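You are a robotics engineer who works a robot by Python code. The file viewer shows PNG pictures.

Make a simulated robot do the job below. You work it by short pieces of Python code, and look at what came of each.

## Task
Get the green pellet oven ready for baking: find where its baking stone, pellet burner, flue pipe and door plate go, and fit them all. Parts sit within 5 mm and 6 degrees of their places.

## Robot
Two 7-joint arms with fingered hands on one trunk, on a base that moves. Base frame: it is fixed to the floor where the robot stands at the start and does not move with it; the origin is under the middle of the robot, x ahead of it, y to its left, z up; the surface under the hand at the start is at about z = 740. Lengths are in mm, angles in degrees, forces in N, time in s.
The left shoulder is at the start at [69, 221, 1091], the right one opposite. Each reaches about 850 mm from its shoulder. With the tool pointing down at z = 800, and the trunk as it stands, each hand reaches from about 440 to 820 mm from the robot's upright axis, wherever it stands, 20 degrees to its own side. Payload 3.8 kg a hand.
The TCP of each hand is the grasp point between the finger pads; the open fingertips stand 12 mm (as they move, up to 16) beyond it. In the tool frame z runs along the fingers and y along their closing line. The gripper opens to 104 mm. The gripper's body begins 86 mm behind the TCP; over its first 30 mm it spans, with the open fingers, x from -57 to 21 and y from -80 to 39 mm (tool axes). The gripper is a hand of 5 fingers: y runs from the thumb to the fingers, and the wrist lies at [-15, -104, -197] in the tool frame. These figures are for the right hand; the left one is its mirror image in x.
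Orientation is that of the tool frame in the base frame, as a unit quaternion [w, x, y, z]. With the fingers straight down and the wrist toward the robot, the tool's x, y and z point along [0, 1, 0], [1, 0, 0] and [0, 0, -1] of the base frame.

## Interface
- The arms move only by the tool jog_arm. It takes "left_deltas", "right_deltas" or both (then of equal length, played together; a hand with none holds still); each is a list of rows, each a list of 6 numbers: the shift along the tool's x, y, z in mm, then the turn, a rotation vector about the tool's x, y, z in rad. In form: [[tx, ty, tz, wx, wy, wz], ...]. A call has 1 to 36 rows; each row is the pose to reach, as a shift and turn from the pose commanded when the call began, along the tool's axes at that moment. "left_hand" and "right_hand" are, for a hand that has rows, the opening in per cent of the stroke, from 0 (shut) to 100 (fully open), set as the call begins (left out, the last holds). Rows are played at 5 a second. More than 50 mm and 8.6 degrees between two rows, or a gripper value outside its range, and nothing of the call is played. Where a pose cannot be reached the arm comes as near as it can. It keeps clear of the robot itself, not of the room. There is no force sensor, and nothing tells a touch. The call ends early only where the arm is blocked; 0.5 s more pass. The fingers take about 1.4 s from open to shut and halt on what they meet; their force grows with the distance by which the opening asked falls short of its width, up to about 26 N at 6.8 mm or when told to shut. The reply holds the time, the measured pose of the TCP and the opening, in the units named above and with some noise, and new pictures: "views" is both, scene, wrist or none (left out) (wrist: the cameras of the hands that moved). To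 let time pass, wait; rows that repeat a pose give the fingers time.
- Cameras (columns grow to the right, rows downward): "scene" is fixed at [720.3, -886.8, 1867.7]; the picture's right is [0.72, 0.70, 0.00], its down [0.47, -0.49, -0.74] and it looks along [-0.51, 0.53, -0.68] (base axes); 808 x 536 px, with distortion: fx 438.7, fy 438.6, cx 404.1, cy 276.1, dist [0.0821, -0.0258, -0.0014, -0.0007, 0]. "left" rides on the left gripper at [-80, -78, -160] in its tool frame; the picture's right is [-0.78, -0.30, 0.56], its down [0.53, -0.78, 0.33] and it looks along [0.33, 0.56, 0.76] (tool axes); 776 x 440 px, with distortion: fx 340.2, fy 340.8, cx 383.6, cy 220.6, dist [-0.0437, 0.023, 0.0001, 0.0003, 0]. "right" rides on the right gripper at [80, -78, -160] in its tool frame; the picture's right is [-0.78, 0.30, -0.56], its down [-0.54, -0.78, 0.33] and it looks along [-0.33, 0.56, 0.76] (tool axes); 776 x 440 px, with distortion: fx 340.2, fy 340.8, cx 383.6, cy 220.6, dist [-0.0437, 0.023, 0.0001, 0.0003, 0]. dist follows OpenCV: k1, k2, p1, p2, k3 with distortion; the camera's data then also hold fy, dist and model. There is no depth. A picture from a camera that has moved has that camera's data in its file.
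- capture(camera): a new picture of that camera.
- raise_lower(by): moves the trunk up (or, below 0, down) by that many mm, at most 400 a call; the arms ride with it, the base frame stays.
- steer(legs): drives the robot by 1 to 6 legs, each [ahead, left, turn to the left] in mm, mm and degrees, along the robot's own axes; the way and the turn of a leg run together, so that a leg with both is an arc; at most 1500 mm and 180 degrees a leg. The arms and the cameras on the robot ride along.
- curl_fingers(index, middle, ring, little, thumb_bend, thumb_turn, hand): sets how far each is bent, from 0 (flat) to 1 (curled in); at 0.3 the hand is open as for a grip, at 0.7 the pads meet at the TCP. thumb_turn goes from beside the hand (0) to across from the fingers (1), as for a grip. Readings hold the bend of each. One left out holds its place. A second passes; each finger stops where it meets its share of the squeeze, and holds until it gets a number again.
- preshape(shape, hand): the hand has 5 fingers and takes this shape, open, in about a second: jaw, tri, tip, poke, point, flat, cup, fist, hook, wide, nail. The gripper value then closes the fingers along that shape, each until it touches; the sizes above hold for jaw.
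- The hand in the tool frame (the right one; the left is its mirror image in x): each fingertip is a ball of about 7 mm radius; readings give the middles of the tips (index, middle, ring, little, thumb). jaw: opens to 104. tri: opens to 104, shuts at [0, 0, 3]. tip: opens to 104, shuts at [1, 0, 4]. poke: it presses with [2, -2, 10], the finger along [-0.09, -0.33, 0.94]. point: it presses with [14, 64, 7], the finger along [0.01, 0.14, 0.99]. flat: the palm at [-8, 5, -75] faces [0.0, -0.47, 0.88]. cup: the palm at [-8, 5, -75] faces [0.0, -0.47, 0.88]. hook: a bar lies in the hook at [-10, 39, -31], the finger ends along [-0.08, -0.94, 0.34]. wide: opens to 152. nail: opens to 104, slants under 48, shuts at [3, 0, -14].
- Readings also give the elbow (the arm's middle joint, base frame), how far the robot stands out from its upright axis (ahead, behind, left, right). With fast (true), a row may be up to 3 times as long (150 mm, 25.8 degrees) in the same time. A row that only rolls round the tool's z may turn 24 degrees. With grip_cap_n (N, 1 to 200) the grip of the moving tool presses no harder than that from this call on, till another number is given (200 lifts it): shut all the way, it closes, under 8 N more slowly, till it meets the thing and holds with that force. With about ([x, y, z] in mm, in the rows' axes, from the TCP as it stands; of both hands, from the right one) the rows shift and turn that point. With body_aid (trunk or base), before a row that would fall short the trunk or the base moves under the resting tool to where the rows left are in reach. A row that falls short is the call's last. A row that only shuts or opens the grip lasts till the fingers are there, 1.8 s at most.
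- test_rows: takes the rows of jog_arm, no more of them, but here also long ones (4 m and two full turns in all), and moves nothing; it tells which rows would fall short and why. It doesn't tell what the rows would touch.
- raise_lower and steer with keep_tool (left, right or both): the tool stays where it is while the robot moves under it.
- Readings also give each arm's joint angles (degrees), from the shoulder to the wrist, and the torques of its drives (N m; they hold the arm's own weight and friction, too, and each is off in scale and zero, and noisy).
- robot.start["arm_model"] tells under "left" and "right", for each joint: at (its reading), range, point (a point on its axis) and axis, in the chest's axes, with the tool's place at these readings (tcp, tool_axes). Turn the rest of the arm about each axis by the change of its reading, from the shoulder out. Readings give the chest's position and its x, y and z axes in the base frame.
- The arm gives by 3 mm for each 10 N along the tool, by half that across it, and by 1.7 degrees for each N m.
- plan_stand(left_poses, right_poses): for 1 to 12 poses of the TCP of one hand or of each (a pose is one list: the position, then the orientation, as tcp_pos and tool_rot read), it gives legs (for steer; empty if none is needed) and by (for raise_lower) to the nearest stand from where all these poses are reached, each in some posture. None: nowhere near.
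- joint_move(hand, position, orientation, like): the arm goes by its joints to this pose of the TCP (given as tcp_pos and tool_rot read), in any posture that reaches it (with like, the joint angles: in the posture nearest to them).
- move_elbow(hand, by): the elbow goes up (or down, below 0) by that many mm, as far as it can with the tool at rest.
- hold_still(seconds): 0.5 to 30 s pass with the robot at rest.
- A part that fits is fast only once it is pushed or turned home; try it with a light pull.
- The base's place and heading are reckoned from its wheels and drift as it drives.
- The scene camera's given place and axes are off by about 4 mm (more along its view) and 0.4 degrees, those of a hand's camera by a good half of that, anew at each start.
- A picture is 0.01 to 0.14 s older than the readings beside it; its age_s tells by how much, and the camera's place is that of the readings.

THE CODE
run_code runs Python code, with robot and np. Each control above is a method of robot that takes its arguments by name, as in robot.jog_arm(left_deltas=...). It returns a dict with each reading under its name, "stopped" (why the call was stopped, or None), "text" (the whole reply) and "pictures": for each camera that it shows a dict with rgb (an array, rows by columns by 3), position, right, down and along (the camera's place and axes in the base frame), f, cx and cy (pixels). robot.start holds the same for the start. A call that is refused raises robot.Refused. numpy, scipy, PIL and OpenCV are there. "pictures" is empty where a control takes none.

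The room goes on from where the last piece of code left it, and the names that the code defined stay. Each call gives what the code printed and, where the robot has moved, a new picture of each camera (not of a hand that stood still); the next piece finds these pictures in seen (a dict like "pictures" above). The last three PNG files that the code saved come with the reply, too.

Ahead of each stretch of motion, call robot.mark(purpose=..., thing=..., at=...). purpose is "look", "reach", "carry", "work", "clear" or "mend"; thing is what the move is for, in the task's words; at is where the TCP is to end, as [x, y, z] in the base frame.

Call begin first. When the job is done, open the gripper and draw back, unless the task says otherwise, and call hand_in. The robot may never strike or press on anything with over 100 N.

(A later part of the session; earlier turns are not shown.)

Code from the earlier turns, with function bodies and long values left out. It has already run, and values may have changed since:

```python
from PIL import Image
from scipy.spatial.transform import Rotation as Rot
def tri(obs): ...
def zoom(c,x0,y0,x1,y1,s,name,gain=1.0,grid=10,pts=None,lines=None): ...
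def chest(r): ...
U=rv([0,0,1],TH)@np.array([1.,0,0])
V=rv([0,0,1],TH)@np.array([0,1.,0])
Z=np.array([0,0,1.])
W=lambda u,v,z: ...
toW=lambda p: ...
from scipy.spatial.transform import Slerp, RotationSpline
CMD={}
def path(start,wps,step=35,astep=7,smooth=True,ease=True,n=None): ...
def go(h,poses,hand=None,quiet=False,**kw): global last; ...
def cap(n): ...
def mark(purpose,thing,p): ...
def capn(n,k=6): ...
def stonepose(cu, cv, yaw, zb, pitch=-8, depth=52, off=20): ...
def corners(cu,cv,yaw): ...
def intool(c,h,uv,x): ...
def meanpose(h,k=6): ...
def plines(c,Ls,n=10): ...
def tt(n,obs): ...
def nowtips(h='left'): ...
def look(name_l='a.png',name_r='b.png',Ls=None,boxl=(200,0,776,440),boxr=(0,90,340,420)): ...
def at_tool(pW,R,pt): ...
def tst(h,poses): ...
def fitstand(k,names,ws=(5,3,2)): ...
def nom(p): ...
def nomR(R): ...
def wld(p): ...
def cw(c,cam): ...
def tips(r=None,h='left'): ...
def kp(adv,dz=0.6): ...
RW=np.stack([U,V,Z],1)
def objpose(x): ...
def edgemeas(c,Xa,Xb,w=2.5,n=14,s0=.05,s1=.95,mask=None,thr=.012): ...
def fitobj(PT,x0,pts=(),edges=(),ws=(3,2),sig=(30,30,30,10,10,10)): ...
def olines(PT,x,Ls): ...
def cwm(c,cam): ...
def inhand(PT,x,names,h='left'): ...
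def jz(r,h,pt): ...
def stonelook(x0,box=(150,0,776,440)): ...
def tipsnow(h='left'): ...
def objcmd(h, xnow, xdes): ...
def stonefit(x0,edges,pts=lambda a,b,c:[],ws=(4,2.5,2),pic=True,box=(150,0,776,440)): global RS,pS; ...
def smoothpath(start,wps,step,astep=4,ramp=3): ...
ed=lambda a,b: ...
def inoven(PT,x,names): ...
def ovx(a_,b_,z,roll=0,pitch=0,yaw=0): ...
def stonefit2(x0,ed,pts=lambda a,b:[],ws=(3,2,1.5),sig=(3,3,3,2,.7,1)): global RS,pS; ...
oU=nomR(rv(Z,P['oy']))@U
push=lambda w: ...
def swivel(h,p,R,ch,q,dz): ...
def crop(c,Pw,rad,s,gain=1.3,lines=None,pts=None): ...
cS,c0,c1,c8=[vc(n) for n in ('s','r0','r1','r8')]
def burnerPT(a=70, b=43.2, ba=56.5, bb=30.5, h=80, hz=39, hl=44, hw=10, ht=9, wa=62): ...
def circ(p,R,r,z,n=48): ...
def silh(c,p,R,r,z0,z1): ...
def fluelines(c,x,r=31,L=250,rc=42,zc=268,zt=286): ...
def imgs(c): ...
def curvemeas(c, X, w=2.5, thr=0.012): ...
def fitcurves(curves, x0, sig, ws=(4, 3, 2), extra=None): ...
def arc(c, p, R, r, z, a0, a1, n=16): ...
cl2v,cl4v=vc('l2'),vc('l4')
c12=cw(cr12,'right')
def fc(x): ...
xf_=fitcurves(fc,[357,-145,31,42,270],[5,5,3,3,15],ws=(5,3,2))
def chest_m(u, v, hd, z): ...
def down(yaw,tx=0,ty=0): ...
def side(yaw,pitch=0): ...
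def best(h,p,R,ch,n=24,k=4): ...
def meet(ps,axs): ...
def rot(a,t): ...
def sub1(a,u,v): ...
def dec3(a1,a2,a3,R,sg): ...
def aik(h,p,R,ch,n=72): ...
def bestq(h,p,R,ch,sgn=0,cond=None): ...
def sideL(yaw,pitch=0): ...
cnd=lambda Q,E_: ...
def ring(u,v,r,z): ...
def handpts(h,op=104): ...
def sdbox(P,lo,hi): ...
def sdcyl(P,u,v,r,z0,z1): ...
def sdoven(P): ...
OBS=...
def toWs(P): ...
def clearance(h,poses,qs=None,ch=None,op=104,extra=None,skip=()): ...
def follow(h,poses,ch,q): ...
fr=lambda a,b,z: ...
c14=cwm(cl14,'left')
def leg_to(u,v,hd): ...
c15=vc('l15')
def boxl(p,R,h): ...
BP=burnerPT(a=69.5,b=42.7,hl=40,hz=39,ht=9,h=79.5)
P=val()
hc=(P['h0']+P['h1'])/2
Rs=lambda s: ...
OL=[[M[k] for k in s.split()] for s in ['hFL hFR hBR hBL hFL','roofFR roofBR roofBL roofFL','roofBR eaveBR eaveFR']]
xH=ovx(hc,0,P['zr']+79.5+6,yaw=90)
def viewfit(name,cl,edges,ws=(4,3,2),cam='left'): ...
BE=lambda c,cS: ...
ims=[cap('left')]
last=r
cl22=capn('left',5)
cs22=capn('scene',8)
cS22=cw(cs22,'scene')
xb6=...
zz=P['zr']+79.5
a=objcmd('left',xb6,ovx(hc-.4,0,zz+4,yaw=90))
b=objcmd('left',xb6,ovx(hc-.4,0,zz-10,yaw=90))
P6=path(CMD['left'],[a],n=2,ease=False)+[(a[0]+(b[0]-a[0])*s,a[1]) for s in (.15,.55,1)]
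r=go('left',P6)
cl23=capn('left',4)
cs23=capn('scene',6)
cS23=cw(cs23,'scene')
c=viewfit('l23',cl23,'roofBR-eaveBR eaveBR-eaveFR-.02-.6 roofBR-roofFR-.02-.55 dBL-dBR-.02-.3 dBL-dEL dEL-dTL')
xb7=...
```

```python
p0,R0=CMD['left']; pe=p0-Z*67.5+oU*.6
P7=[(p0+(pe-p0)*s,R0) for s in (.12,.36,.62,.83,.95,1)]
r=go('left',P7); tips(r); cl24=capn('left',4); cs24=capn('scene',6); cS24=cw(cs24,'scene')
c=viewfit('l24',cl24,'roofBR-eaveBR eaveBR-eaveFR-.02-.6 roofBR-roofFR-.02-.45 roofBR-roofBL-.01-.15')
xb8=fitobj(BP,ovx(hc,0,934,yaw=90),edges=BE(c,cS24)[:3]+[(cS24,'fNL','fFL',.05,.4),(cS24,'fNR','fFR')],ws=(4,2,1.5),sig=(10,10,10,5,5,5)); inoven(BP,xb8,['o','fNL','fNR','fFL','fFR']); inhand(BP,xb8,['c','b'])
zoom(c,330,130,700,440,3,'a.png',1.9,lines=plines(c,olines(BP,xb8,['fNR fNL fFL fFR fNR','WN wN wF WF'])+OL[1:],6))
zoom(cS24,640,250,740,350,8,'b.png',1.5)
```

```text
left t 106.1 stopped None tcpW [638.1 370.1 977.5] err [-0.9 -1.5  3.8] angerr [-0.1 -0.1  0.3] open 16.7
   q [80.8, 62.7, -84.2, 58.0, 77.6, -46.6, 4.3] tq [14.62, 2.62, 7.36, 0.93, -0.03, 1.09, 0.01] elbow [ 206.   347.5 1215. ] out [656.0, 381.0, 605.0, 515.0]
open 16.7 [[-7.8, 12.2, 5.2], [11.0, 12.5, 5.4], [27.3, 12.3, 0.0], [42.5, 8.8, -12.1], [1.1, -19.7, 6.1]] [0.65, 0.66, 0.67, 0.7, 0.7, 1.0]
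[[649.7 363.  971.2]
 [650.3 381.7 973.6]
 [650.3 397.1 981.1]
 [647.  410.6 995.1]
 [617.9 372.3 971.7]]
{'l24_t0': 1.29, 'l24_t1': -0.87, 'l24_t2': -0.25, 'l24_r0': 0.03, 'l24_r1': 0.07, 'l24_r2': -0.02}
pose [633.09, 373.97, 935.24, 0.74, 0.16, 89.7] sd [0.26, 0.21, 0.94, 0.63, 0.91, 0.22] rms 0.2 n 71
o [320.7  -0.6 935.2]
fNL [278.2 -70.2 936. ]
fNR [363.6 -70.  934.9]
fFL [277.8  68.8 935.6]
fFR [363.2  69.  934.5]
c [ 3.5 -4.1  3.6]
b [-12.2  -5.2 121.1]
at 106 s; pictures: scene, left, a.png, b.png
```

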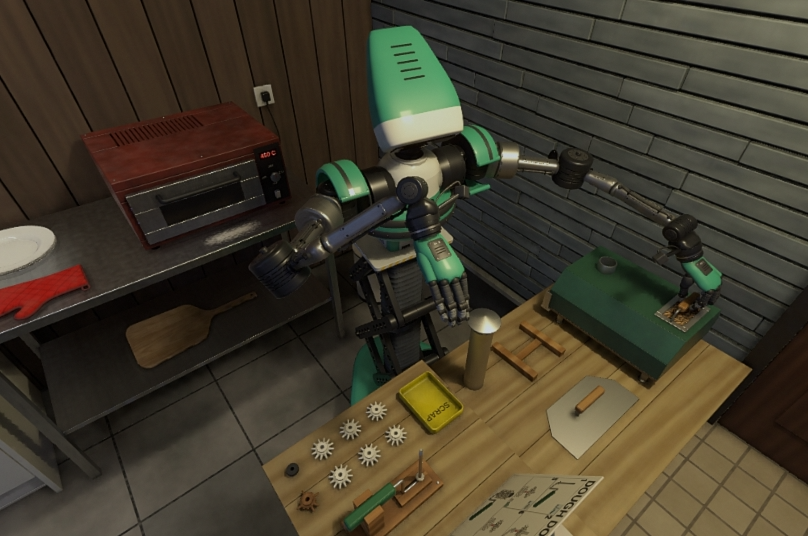

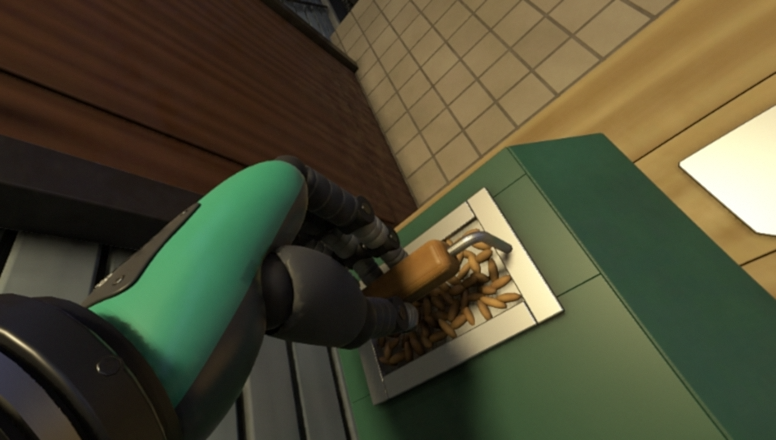

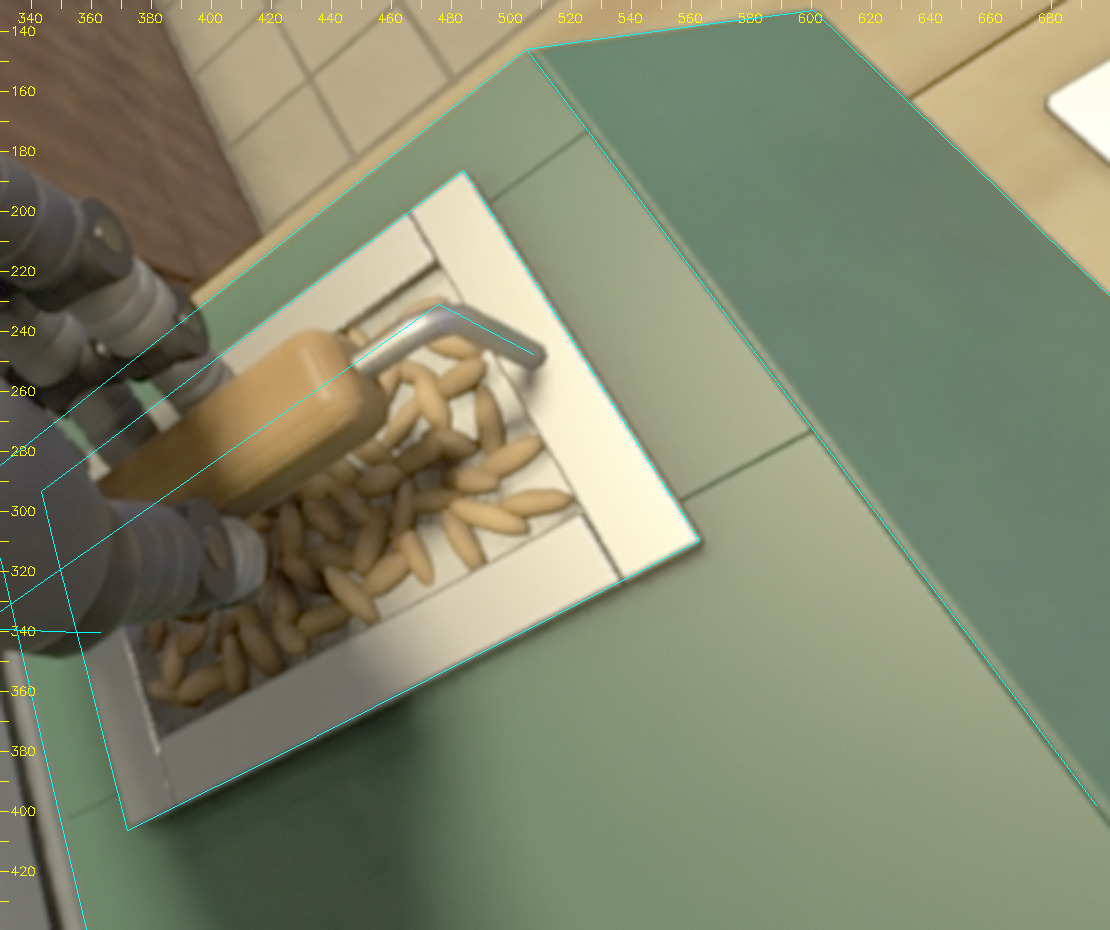

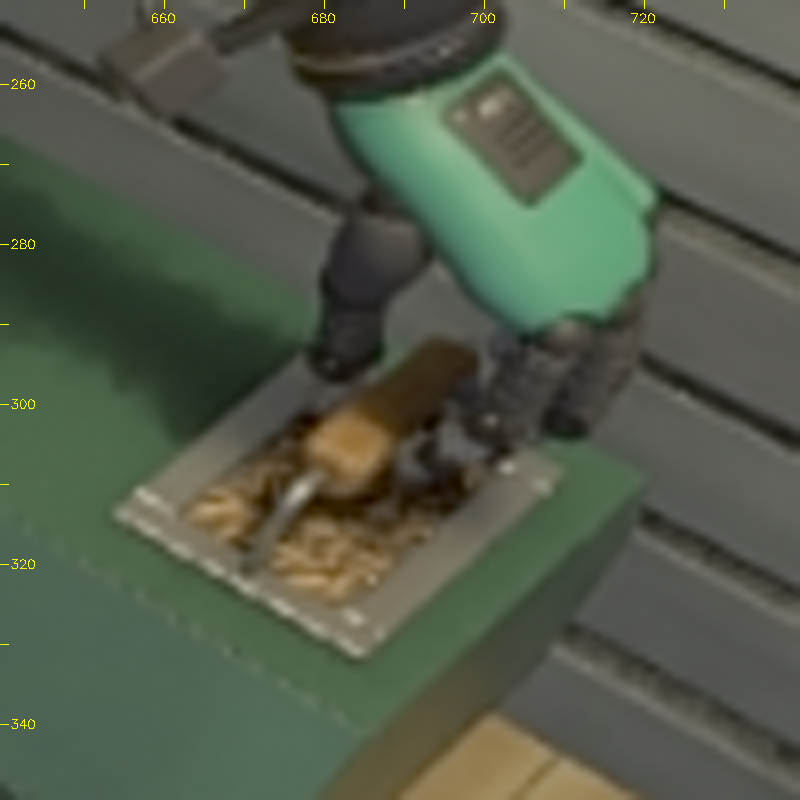

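```python
cR24=cwm(capn('right',4),'right')
def fc2(x):
    p=W(x[0],x[1],739.1); out=[]
    for c_,z0,z1 in ((cS24,10,190),(c12,10,110),(c15,10,140),(c14,10,140),(cl2v,50,200)):
        for a,b in silh(c_,p,RW,x[2],z0,z1): out.append((c_,np.linspace(a,b,10)))
    for c_ in (cS24,c12,c15,c14,cR24,c1):
        out.append((c_,arc(c_,p,RW,x[2],0,-60,60,10))); out.append((c_,arc(c_,p,RW,x[3],x[4],-175,175,30)))
    return out
xf_=fitcurves(fc2,xf_,[5,5,3,3,15],ws=(4,3,2)); xf=np.array([xf_[0],xf_[1],739.1,0,0,0])
p,e=tri([(c15,651.5,130.5),(c14,435.5,175.5),(c12,143,165.5),(c1,292,276),(cS24,485,316)]); print('tip',toW(p),e)
zoom(cl2v,0,130,110,240,9,'a.png',1.8,lines=plines(cl2v,fluelines(cl2v,xf,xf_[2],250,xf_[3],xf_[4],292),3)); zoom(cl2v,0,130,110,240,9,'b.png',1.8)
OBS['burner']=lambda P:np.minimum(sdbox(P,(590,304,930),(677,445,936)),sdbox(P,(623,308,930),(644,440,984)))
qn=np.array(last['left_joint angles']); chF=chest(last)
for y in (-90,-80,-70): print(y,bestq('left',W(353,-146,1007),down(y),chF,-1,cnd))
for y in (-45,-30,-15): print(y,bestq('left',W(392,376.5,1240),down(y),chF,-1,cnd))
```

```text
x [353.03, -146.26, 29.79, 43.89, 273.75] sd [0.07, 0.09, 0.09, 0.07, 0.19] rms 0.92 n [10, 10, 8, 10, 8, 10, 10, 7, 10, 7, 8, 27, 10, 30, 8, 30, 9, 23, 5, 5, 8, 27]
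tip [ 352.8 -145.4 1029.6] [0.6, 2.7, 0.4, 1.6, 2.2]
-90 (np.float64(30.325862743931225), array([ 48.1,  31.8, -47.8, 113.7,  71.9, -80.4, -19.8]), array([ 232.5,  231. , 1078.7]))
-80 (np.float64(26.381164741208522), array([ 47.5,  33.5, -48.9, 117.6,  65.5, -78.3,  -7.9]), array([ 228.7,  239.1, 1079.1]))
-70 (np.float64(22.92174639920887), array([ 47.6,  34.7, -50.7, 121.1,  58.6, -77.6,   4.6]), array([ 227.2,  244.3, 1080.9]))
-45 (np.float64(31.058678554011735), array([ 44.7, 107.8, -24.5,  85.4, 129.8, -83.9, -46.3]), array([  24.5,  407.5, 1323.3]))
-30 (np.float64(36.813578612732385), array([ 56.6, 109.5, -33.7,  92.8, 121.6, -78.2, -29.3]), array([   4.7,  409.2, 1315.9]))
-15 (np.float64(36.430175187903245), array([ 71.8, 107.8, -43.1,  99.5, 107.9, -78.6,  -9.5]), array([  -0.9,  413.4, 1292.9]))
at 106 s; pictures: a.png, b.png
```

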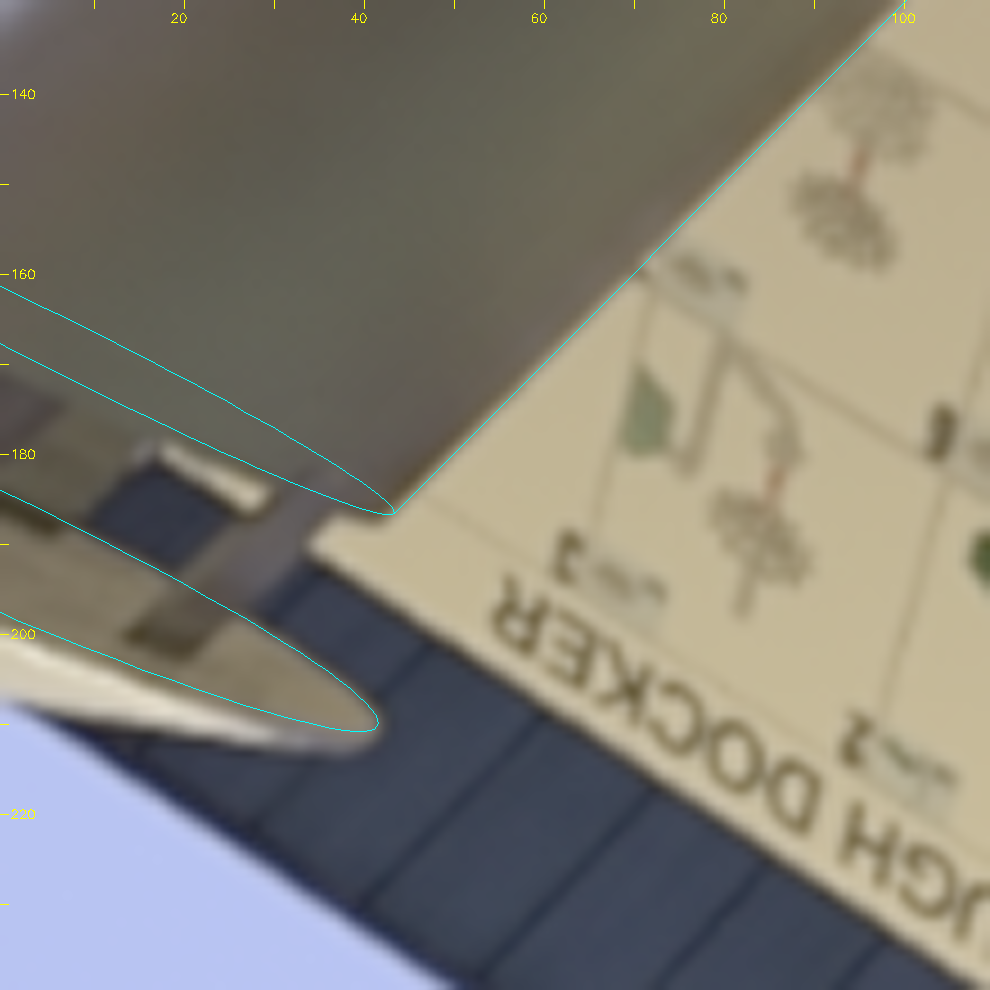

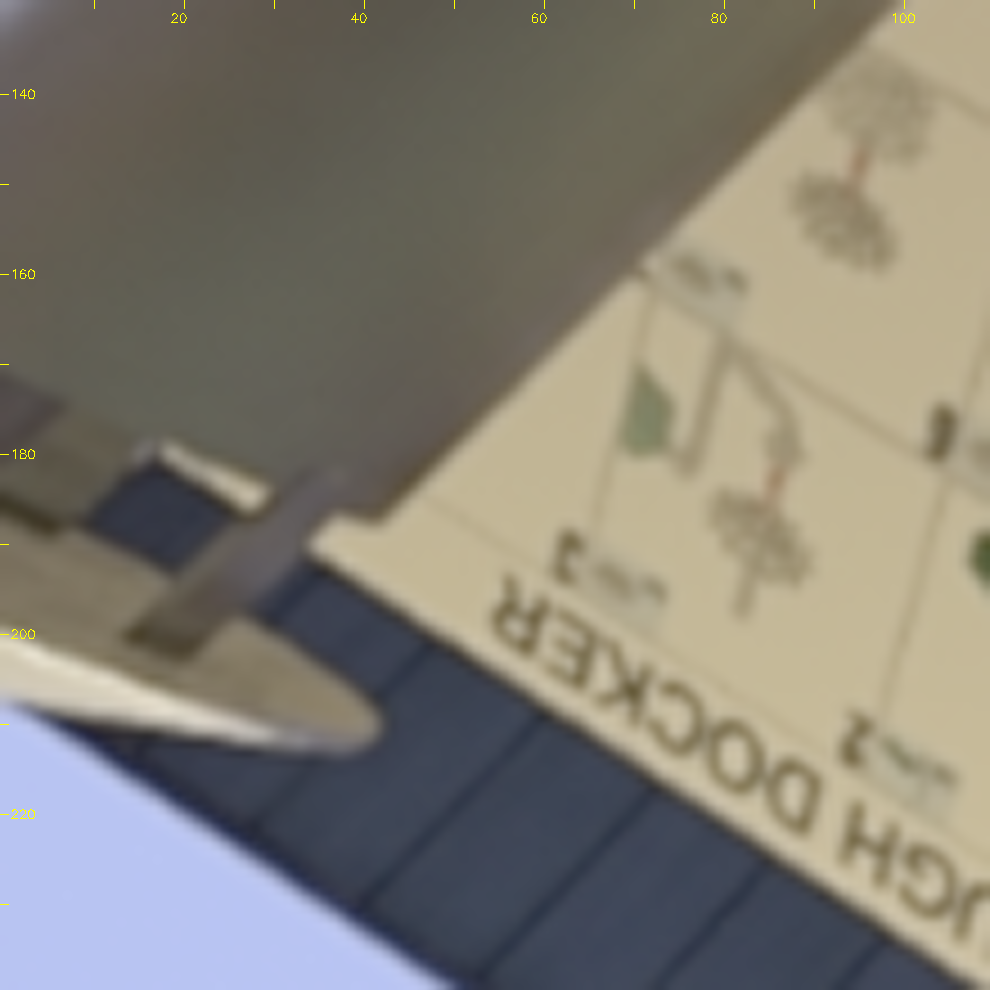

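```python
p0,R0=CMD['left']
P8=[(p0+Z*z,R0) for z in (2,3.5,7,20,42,60)]
Rf=nomR(down(-85)); pfc=nom(W(xf[0],xf[1],1014)); pf=pfc-Rf@np.array([2.5,0,-7]); ph=pf+Z*36
sl=Slerp([0,1],Rot.from_matrix([R0,Rf])); Rs=lambda s:sl(s).as_matrix()
wps=[(W(615,320,1075),Rs(.1)),(W(520,130,1105),Rs(.5)),(W(405,-75,1098),Rs(.9)),(ph+Z*18+U*6+V*8,Rf),(ph,Rf)]
P9=smoothpath(P8[-1],wps,step=42,astep=7,ramp=2)
q9,es=follow('left',P8+P9,chF,qn); print(len(P9),es.max(),q9[::4],q9[-1],clearance('left',P9,q9[6:],chF),tst('left',P8+P9))
mark('clear','pellet burner',P8[-1][0]); r=go('left',P8,hand=100); tips(r); cl25=capn('left',3); zoom(cl25,300,100,776,440,2.5,'a.png',1.6)
```

```text
18 0.026774277944279626 [[ 80.7  61.9 -84.   56.4  78.4 -46.4   2.8]
 [ 84.7  63.  -83.1  58.1  77.8 -51.4   2.6]
 [ 89.9  68.5 -81.2  73.1  79.2 -59.7   1.6]
 [ 91.1  72.1 -78.8  95.9  88.4 -63.9  -4.5]
 [ 90.5  65.5 -78.  108.8  95.5 -64.1  -9.2]
 [ 89.2  50.4 -79.1 114.3  97.3 -62.1 -10.6]] [ 85.6  44.4 -83.5 116.5  89.9 -56.7  -6.6] {'oven': (97, 0, 'hand0'), 'flue': (8, 17, 'hand4'), 'burner': (63, 0, 'hand4')} every row is in reach
left t 108.3 stopped None tcpW [ 637.8  371.5 1034.9] err [-1.3 -0.1  1.2] angerr [-0.1 -0.2  0.2] open 103.3
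   q [85.6, 63.7, -81.2, 59.4, 76.7, -53.8, 3.0] tq [13.78, 1.75, 6.58, 0.93, -0.09, 0.8, 0.0] elbow [ 206.   352.1 1233.6] out [681.0, 381.0, 604.0, 515.0]
open 103.3 [[-6.1, 55.1, 4.9], [11.6, 59.4, 3.6], [27.2, 60.5, -0.6], [43.2, 56.4, -18.9], [-0.4, -60.4, 2.3]] [0.32, 0.3, 0.3, 0.31, 0.3, 0.97]
[[ 692.2  365.5 1029. ]
 [ 696.8  382.8 1032.7]
 [ 698.1  397.7 1038.9]
 [ 694.3  411.2 1059.2]
 [ 576.8  372.4 1032.8]]
at 108 s; pictures: scene, left, a.png
```

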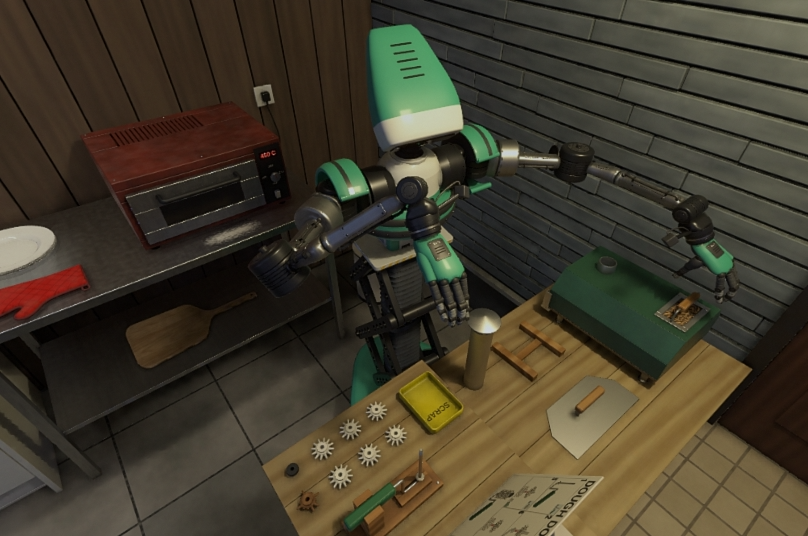

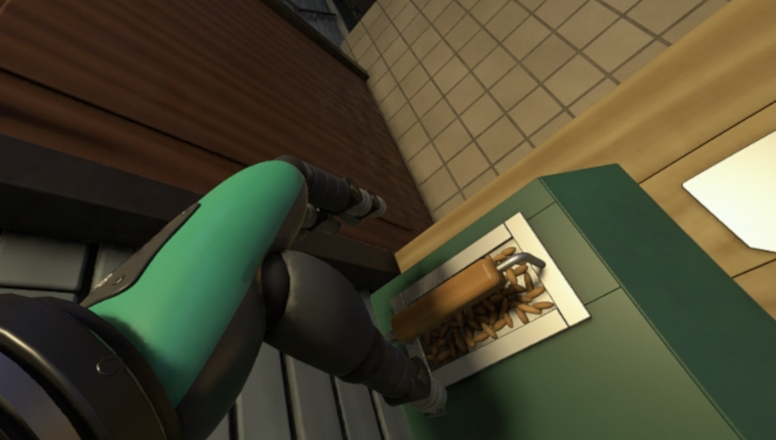

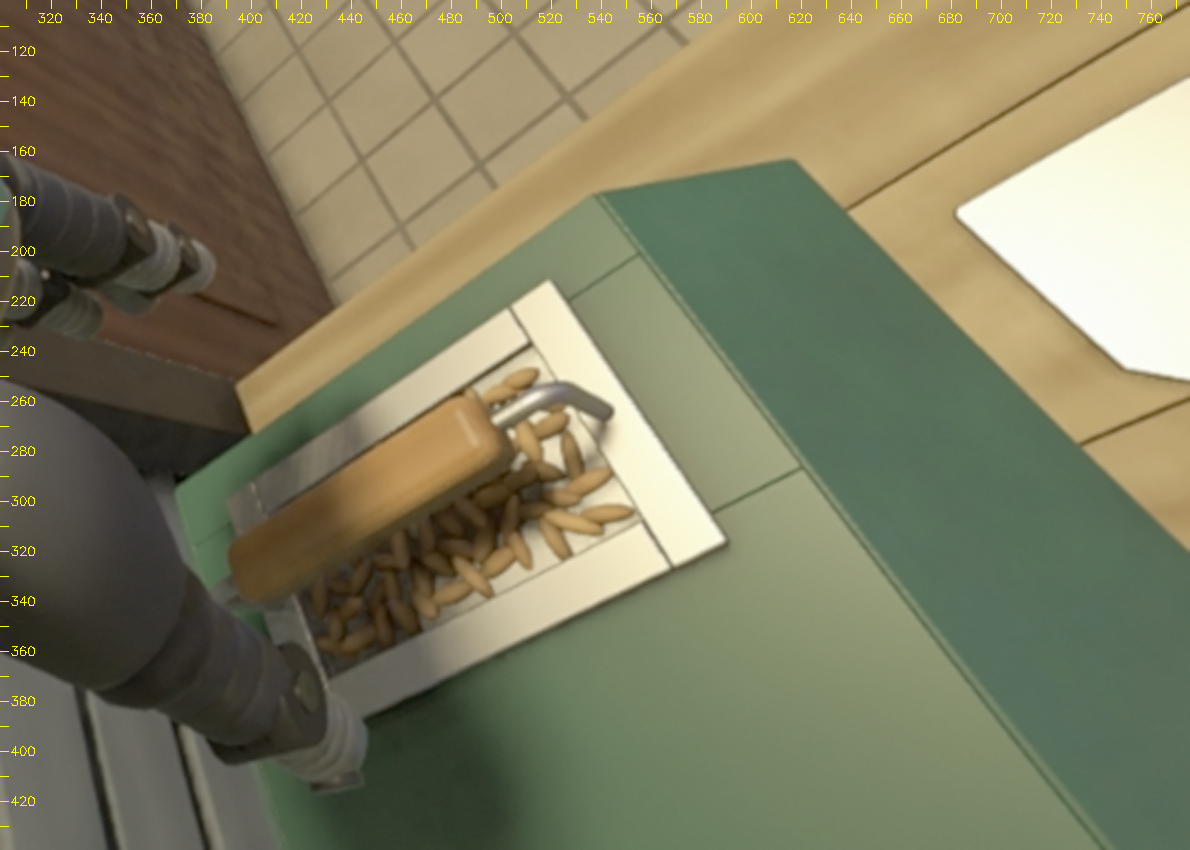

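```python
mark('reach','flue pipe',pf); r=go('left',P9); tips(r)
cl26=capn('left',4); c=cwm(cl26,'left'); cS26=cw(capn('scene',5),'scene'); cR26=cwm(capn('right',4),'right')
FLa=(29.8,250,43.9,274,290.5)
zoom(c,300,100,700,440,3.5,'a.png',1.5,lines=plines(c,fluelines(c,xf,*FLa),3)); zoom(cS26,430,230,560,410,6,'b.png',1.5,lines=plines(cS26,fluelines(cS26,xf,*FLa),3))
```

```text
left t 112.3 stopped None tcpW [ 350.2 -147.8 1042.3] err [-1.2 -1.  -0.7] angerr [-0.1 -0.   0.1] open 103.3
   q [86.9, 44.6, -84.4, 116.9, 90.4, -56.1, -6.1] tq [12.44, 0.97, 7.35, 1.38, 0.04, 0.89, 0.05] elbow [ 269.3  278.2 1222.7] out [537.0, 381.0, 468.0, 515.0]
open 103.3 [[-6.1, 55.1, 4.9], [11.6, 59.4, 3.6], [27.2, 60.5, -0.6], [43.2, 56.4, -18.9], [-0.4, -60.4, 2.3]] [0.32, 0.3, 0.3, 0.31, 0.3, 0.97]
[[ 348.1 -202.9 1037.5]
 [ 366.1 -205.6 1038.8]
 [ 381.8 -205.3 1043. ]
 [ 397.3 -199.8 1061.3]
 [ 343.6  -87.3 1039.9]]
at 112 s; pictures: scene, left, a.png, b.png
```

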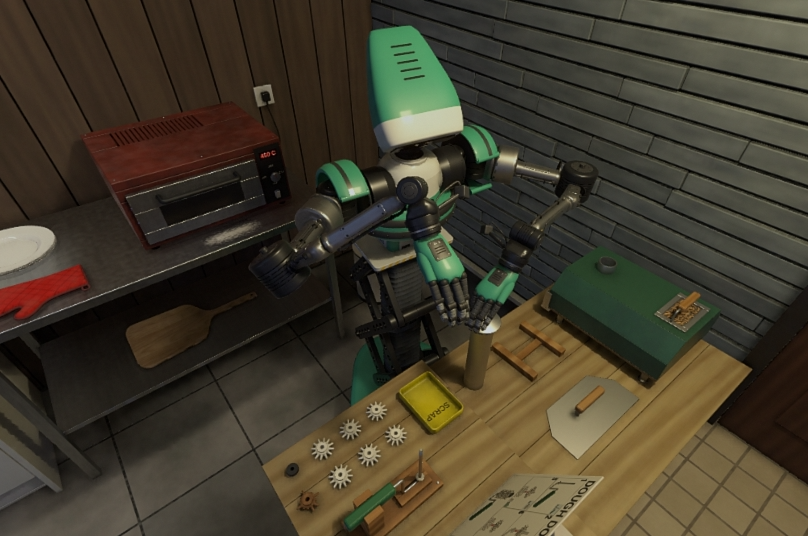

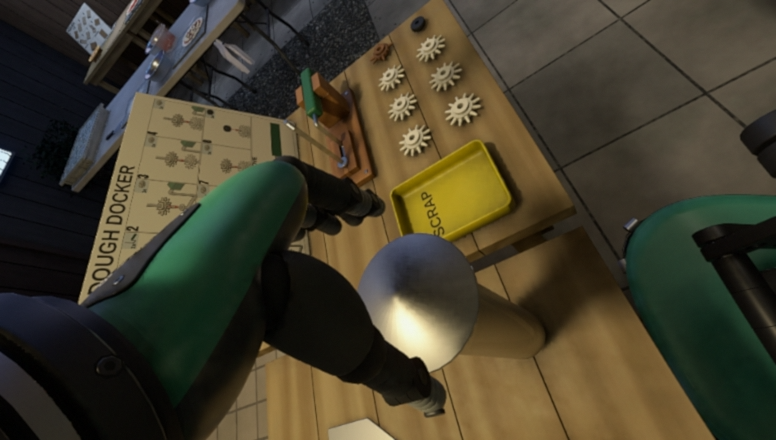

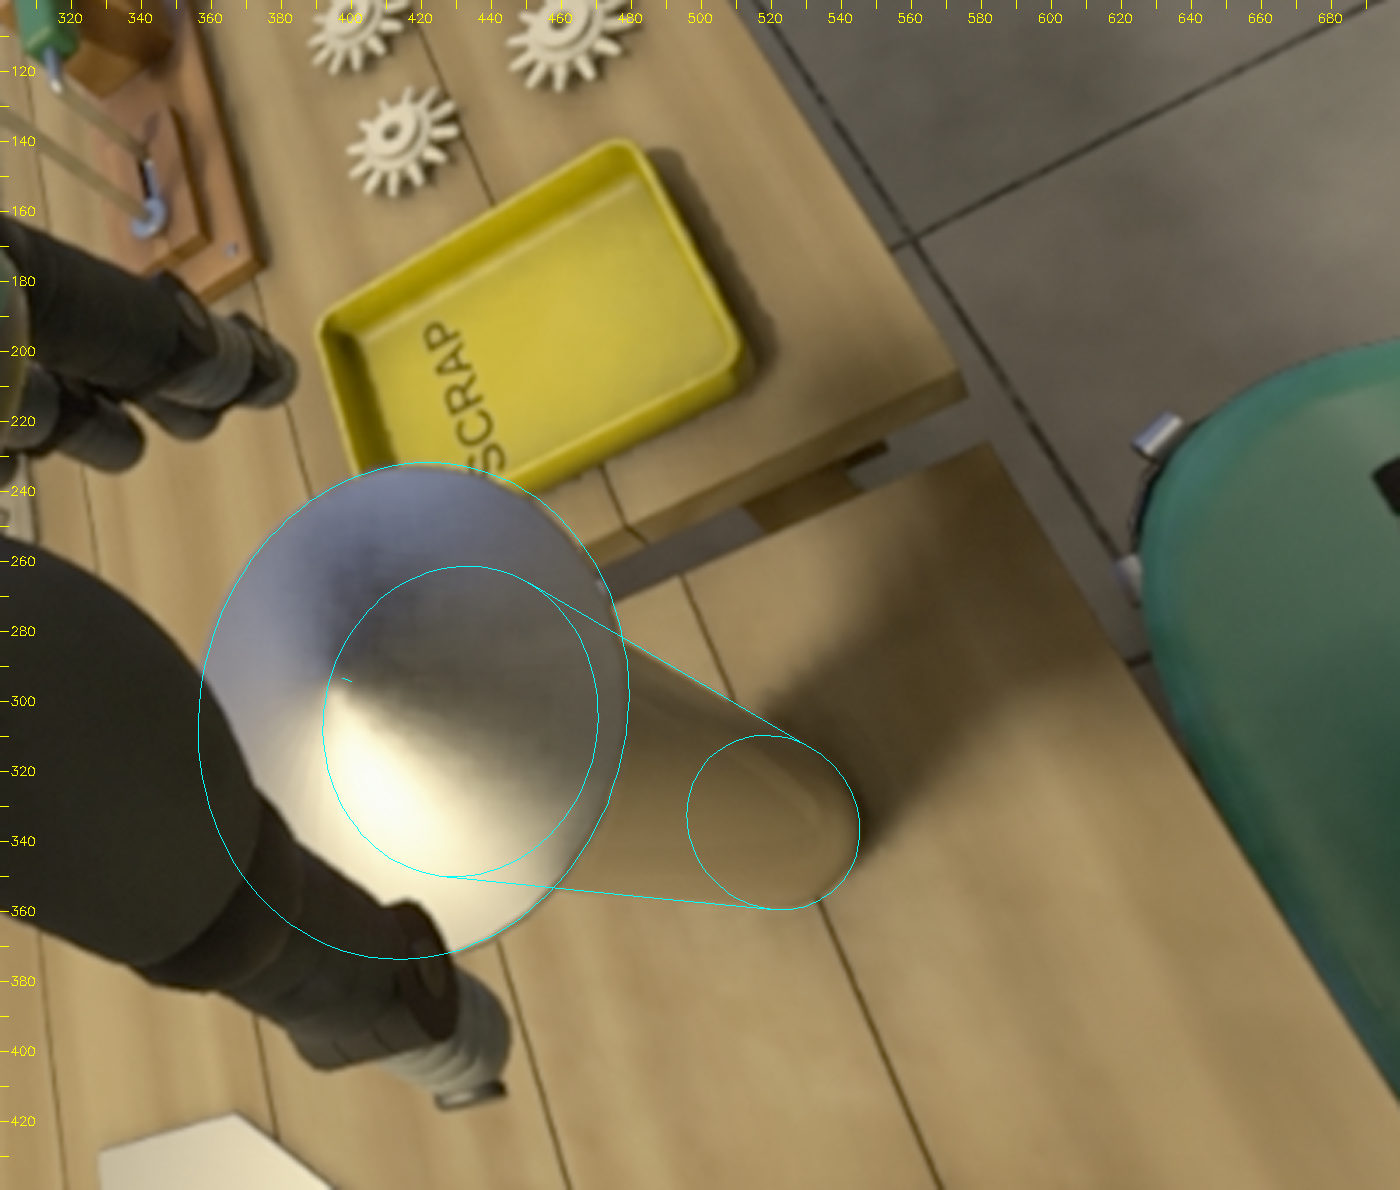

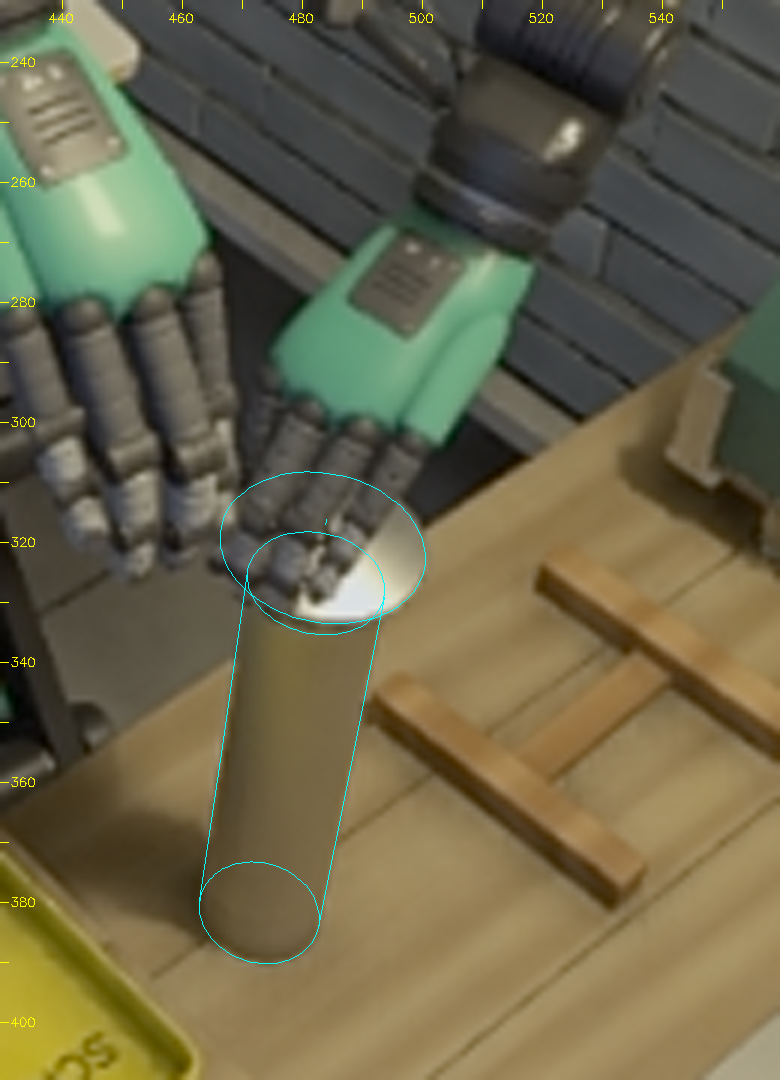

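```python
p0,R0=CMD['left']; pf2=pf+U*1.0+V*.3+Z*.3
P10=[(p0+(pf2-p0)*s,R0) for s in (.2,.58,.88,1)]
r=go('left',P10); tips(r); cl27=capn('left',4); c=cwm(cl27,'left'); cR27=cwm(capn('right',4),'right')
zoom(c,280,130,620,440,4,'a.png',1.8,lines=plines(c,fluelines(c,xf,*FLa),3)); zoom(cR27,0,140,240,400,4,'b.png',1.8)
```

```text
left t 113.5 stopped None tcpW [ 351.3 -147.  1007. ] err [-1.1 -0.4 -0.3] angerr [-0.2 -0.   0.1] open 103.3
   q [83.2, 44.4, -86.6, 116.0, 86.5, -53.0, -7.1] tq [12.62, 0.52, 7.24, 1.85, 0.02, 0.87, 0.07] elbow [ 266.5  275.6 1208.8] out [537.0, 381.0, 466.0, 515.0]
open 103.3 [[-6.1, 55.1, 4.9], [11.6, 59.4, 3.6], [27.2, 60.5, -0.6], [43.2, 56.4, -18.9], [-0.4, -60.4, 2.3]] [0.32, 0.3, 0.3, 0.31, 0.3, 0.97]
[[ 349.2 -202.1 1002.3]
 [ 367.2 -204.8 1003.6]
 [ 382.9 -204.5 1007.8]
 [ 398.4 -198.9 1026.1]
 [ 344.7  -86.5 1004.5]]
at 114 s; pictures: scene, left, a.png, b.png
```

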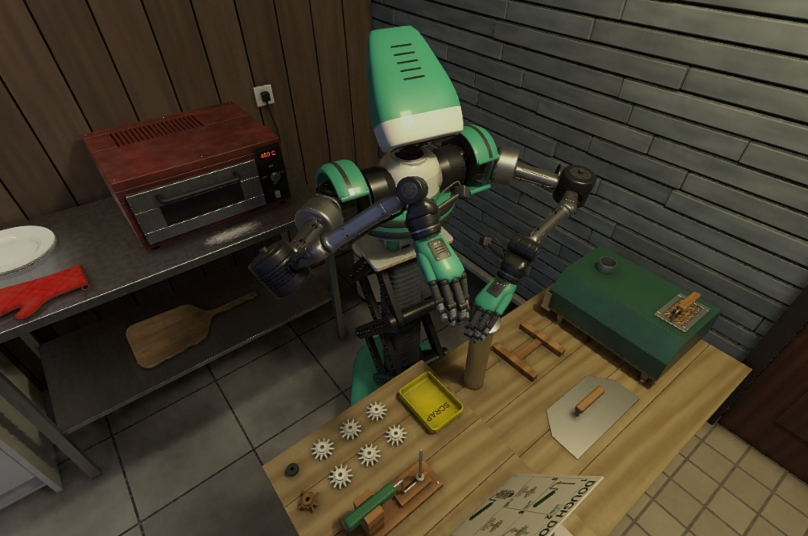

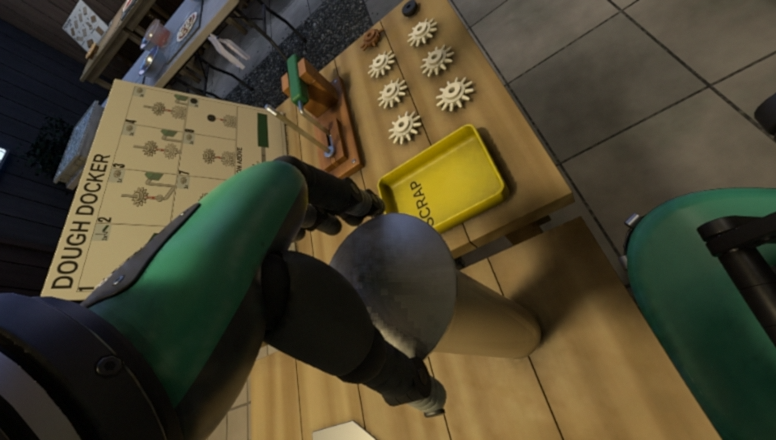

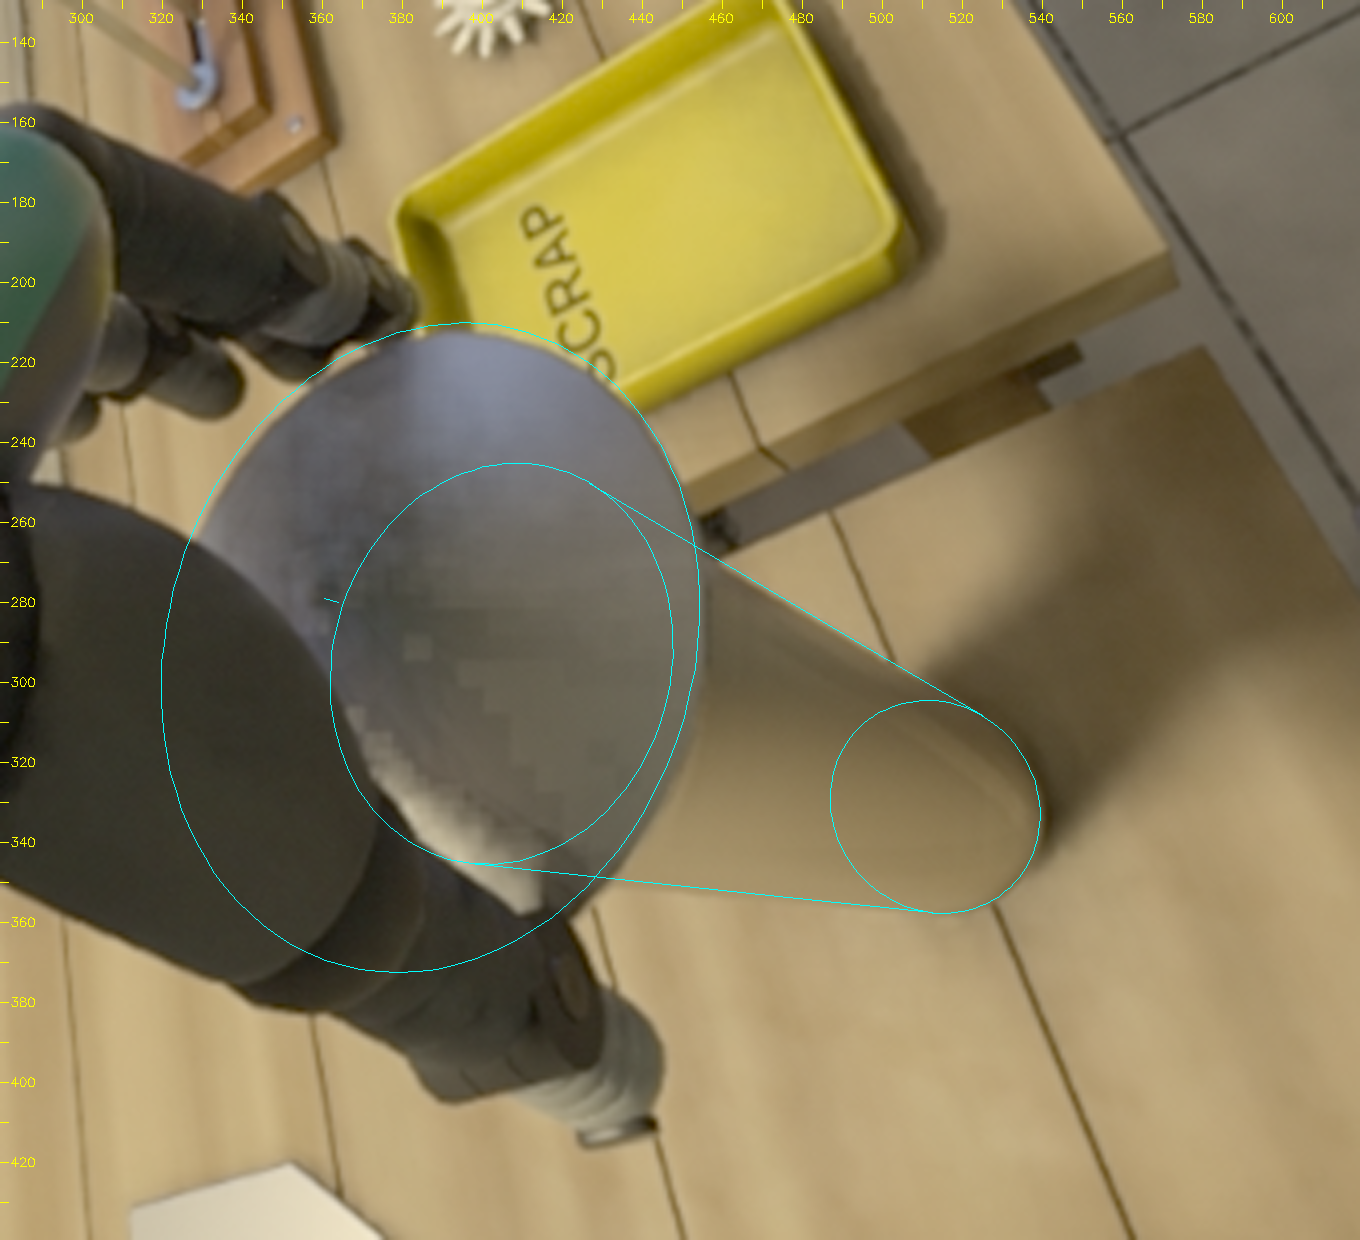

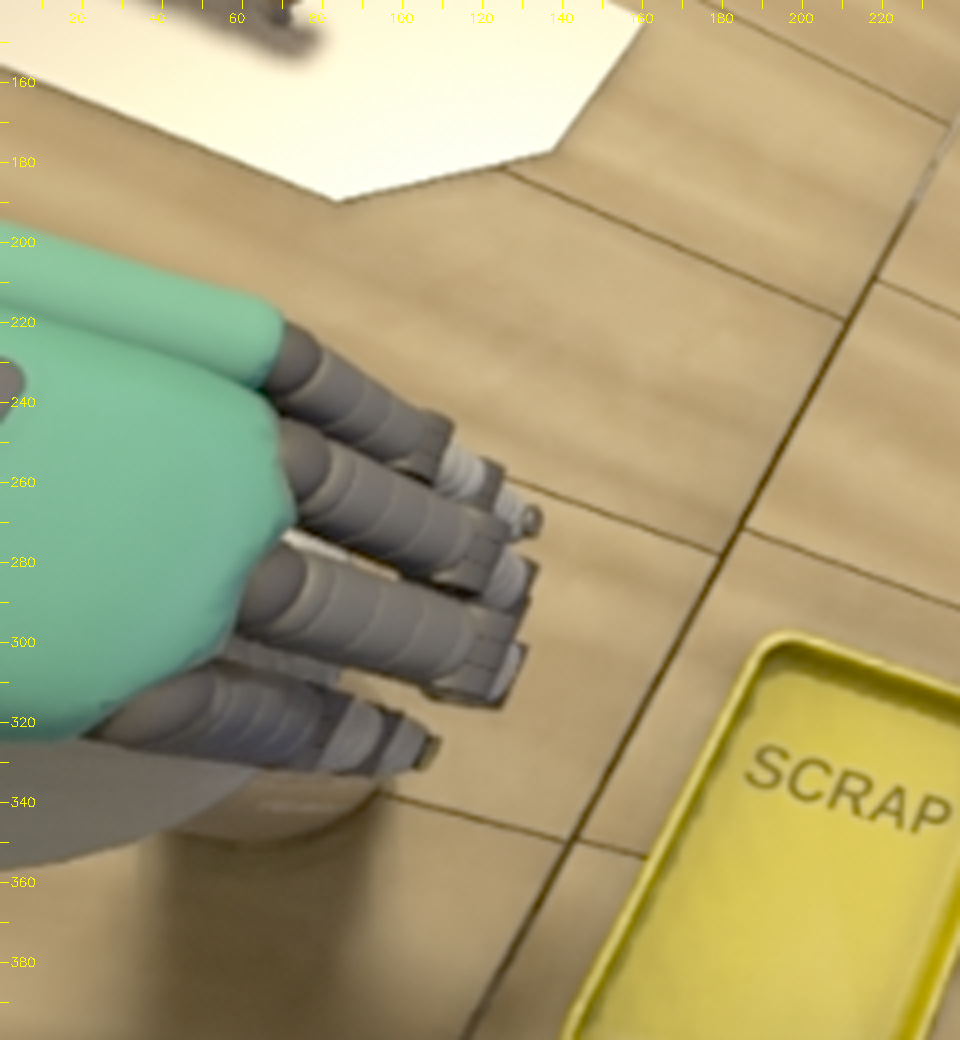

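```python
r=go('left',[CMD['left']],hand=73); tips(r); tipsnow(); cl28=capn('left',4); c=cwm(cl28,'left'); cS28=cw(capn('scene',5),'scene')
zoom(c,280,130,620,440,4,'a.png',1.8,lines=plines(c,fluelines(c,xf,*FLa),3)); zoom(cS28,430,260,560,410,6,'b.png',1.5,lines=plines(cS28,fluelines(cS28,xf,*FLa),3))
```

```text
left t 114.8 stopped None tcpW [ 350.9 -149.  1008.9] err [-1.6 -2.5  1.6] angerr [-1.  0. -0.] open 91.8
   q [82.9, 44.8, -86.3, 116.3, 86.7, -52.3, -7.4] tq [11.32, 1.99, 5.79, 1.43, -0.12, -0.17, -0.1] elbow [ 265.4  277.  1207.9] out [537.0, 381.0, 468.0, 515.0]
open 91.8 [[-7.6, 50.4, 4.8], [11.7, 46.8, 5.1], [27.0, 50.5, 0.0], [43.0, 50.0, -15.6], [1.8, -46.3, 4.2]] [0.34, 0.39, 0.37, 0.38, 0.35, 0.99]
[[ 346.8 -199.6 1005. ]
 [ 365.7 -194.4 1004.6]
 [ 381.2 -196.6 1009.8]
 [ 397.1 -194.5 1025.3]
 [ 347.8 -102.5 1003.9]]
tool [[-6.0, 48.0, 9.0], [12.0, 44.0, 9.0], [28.0, 47.0, 4.0], [44.0, 47.0, -12.0], [2.0, -49.0, 7.0]] W [[348.0, -198.0, 1002.0], [366.0, -193.0, 1002.0], [382.0, -194.0, 1007.0], [398.0, -193.0, 1023.0], [348.0, -101.0, 1002.0]]
at 115 s; pictures: scene, left, a.png, b.png
```

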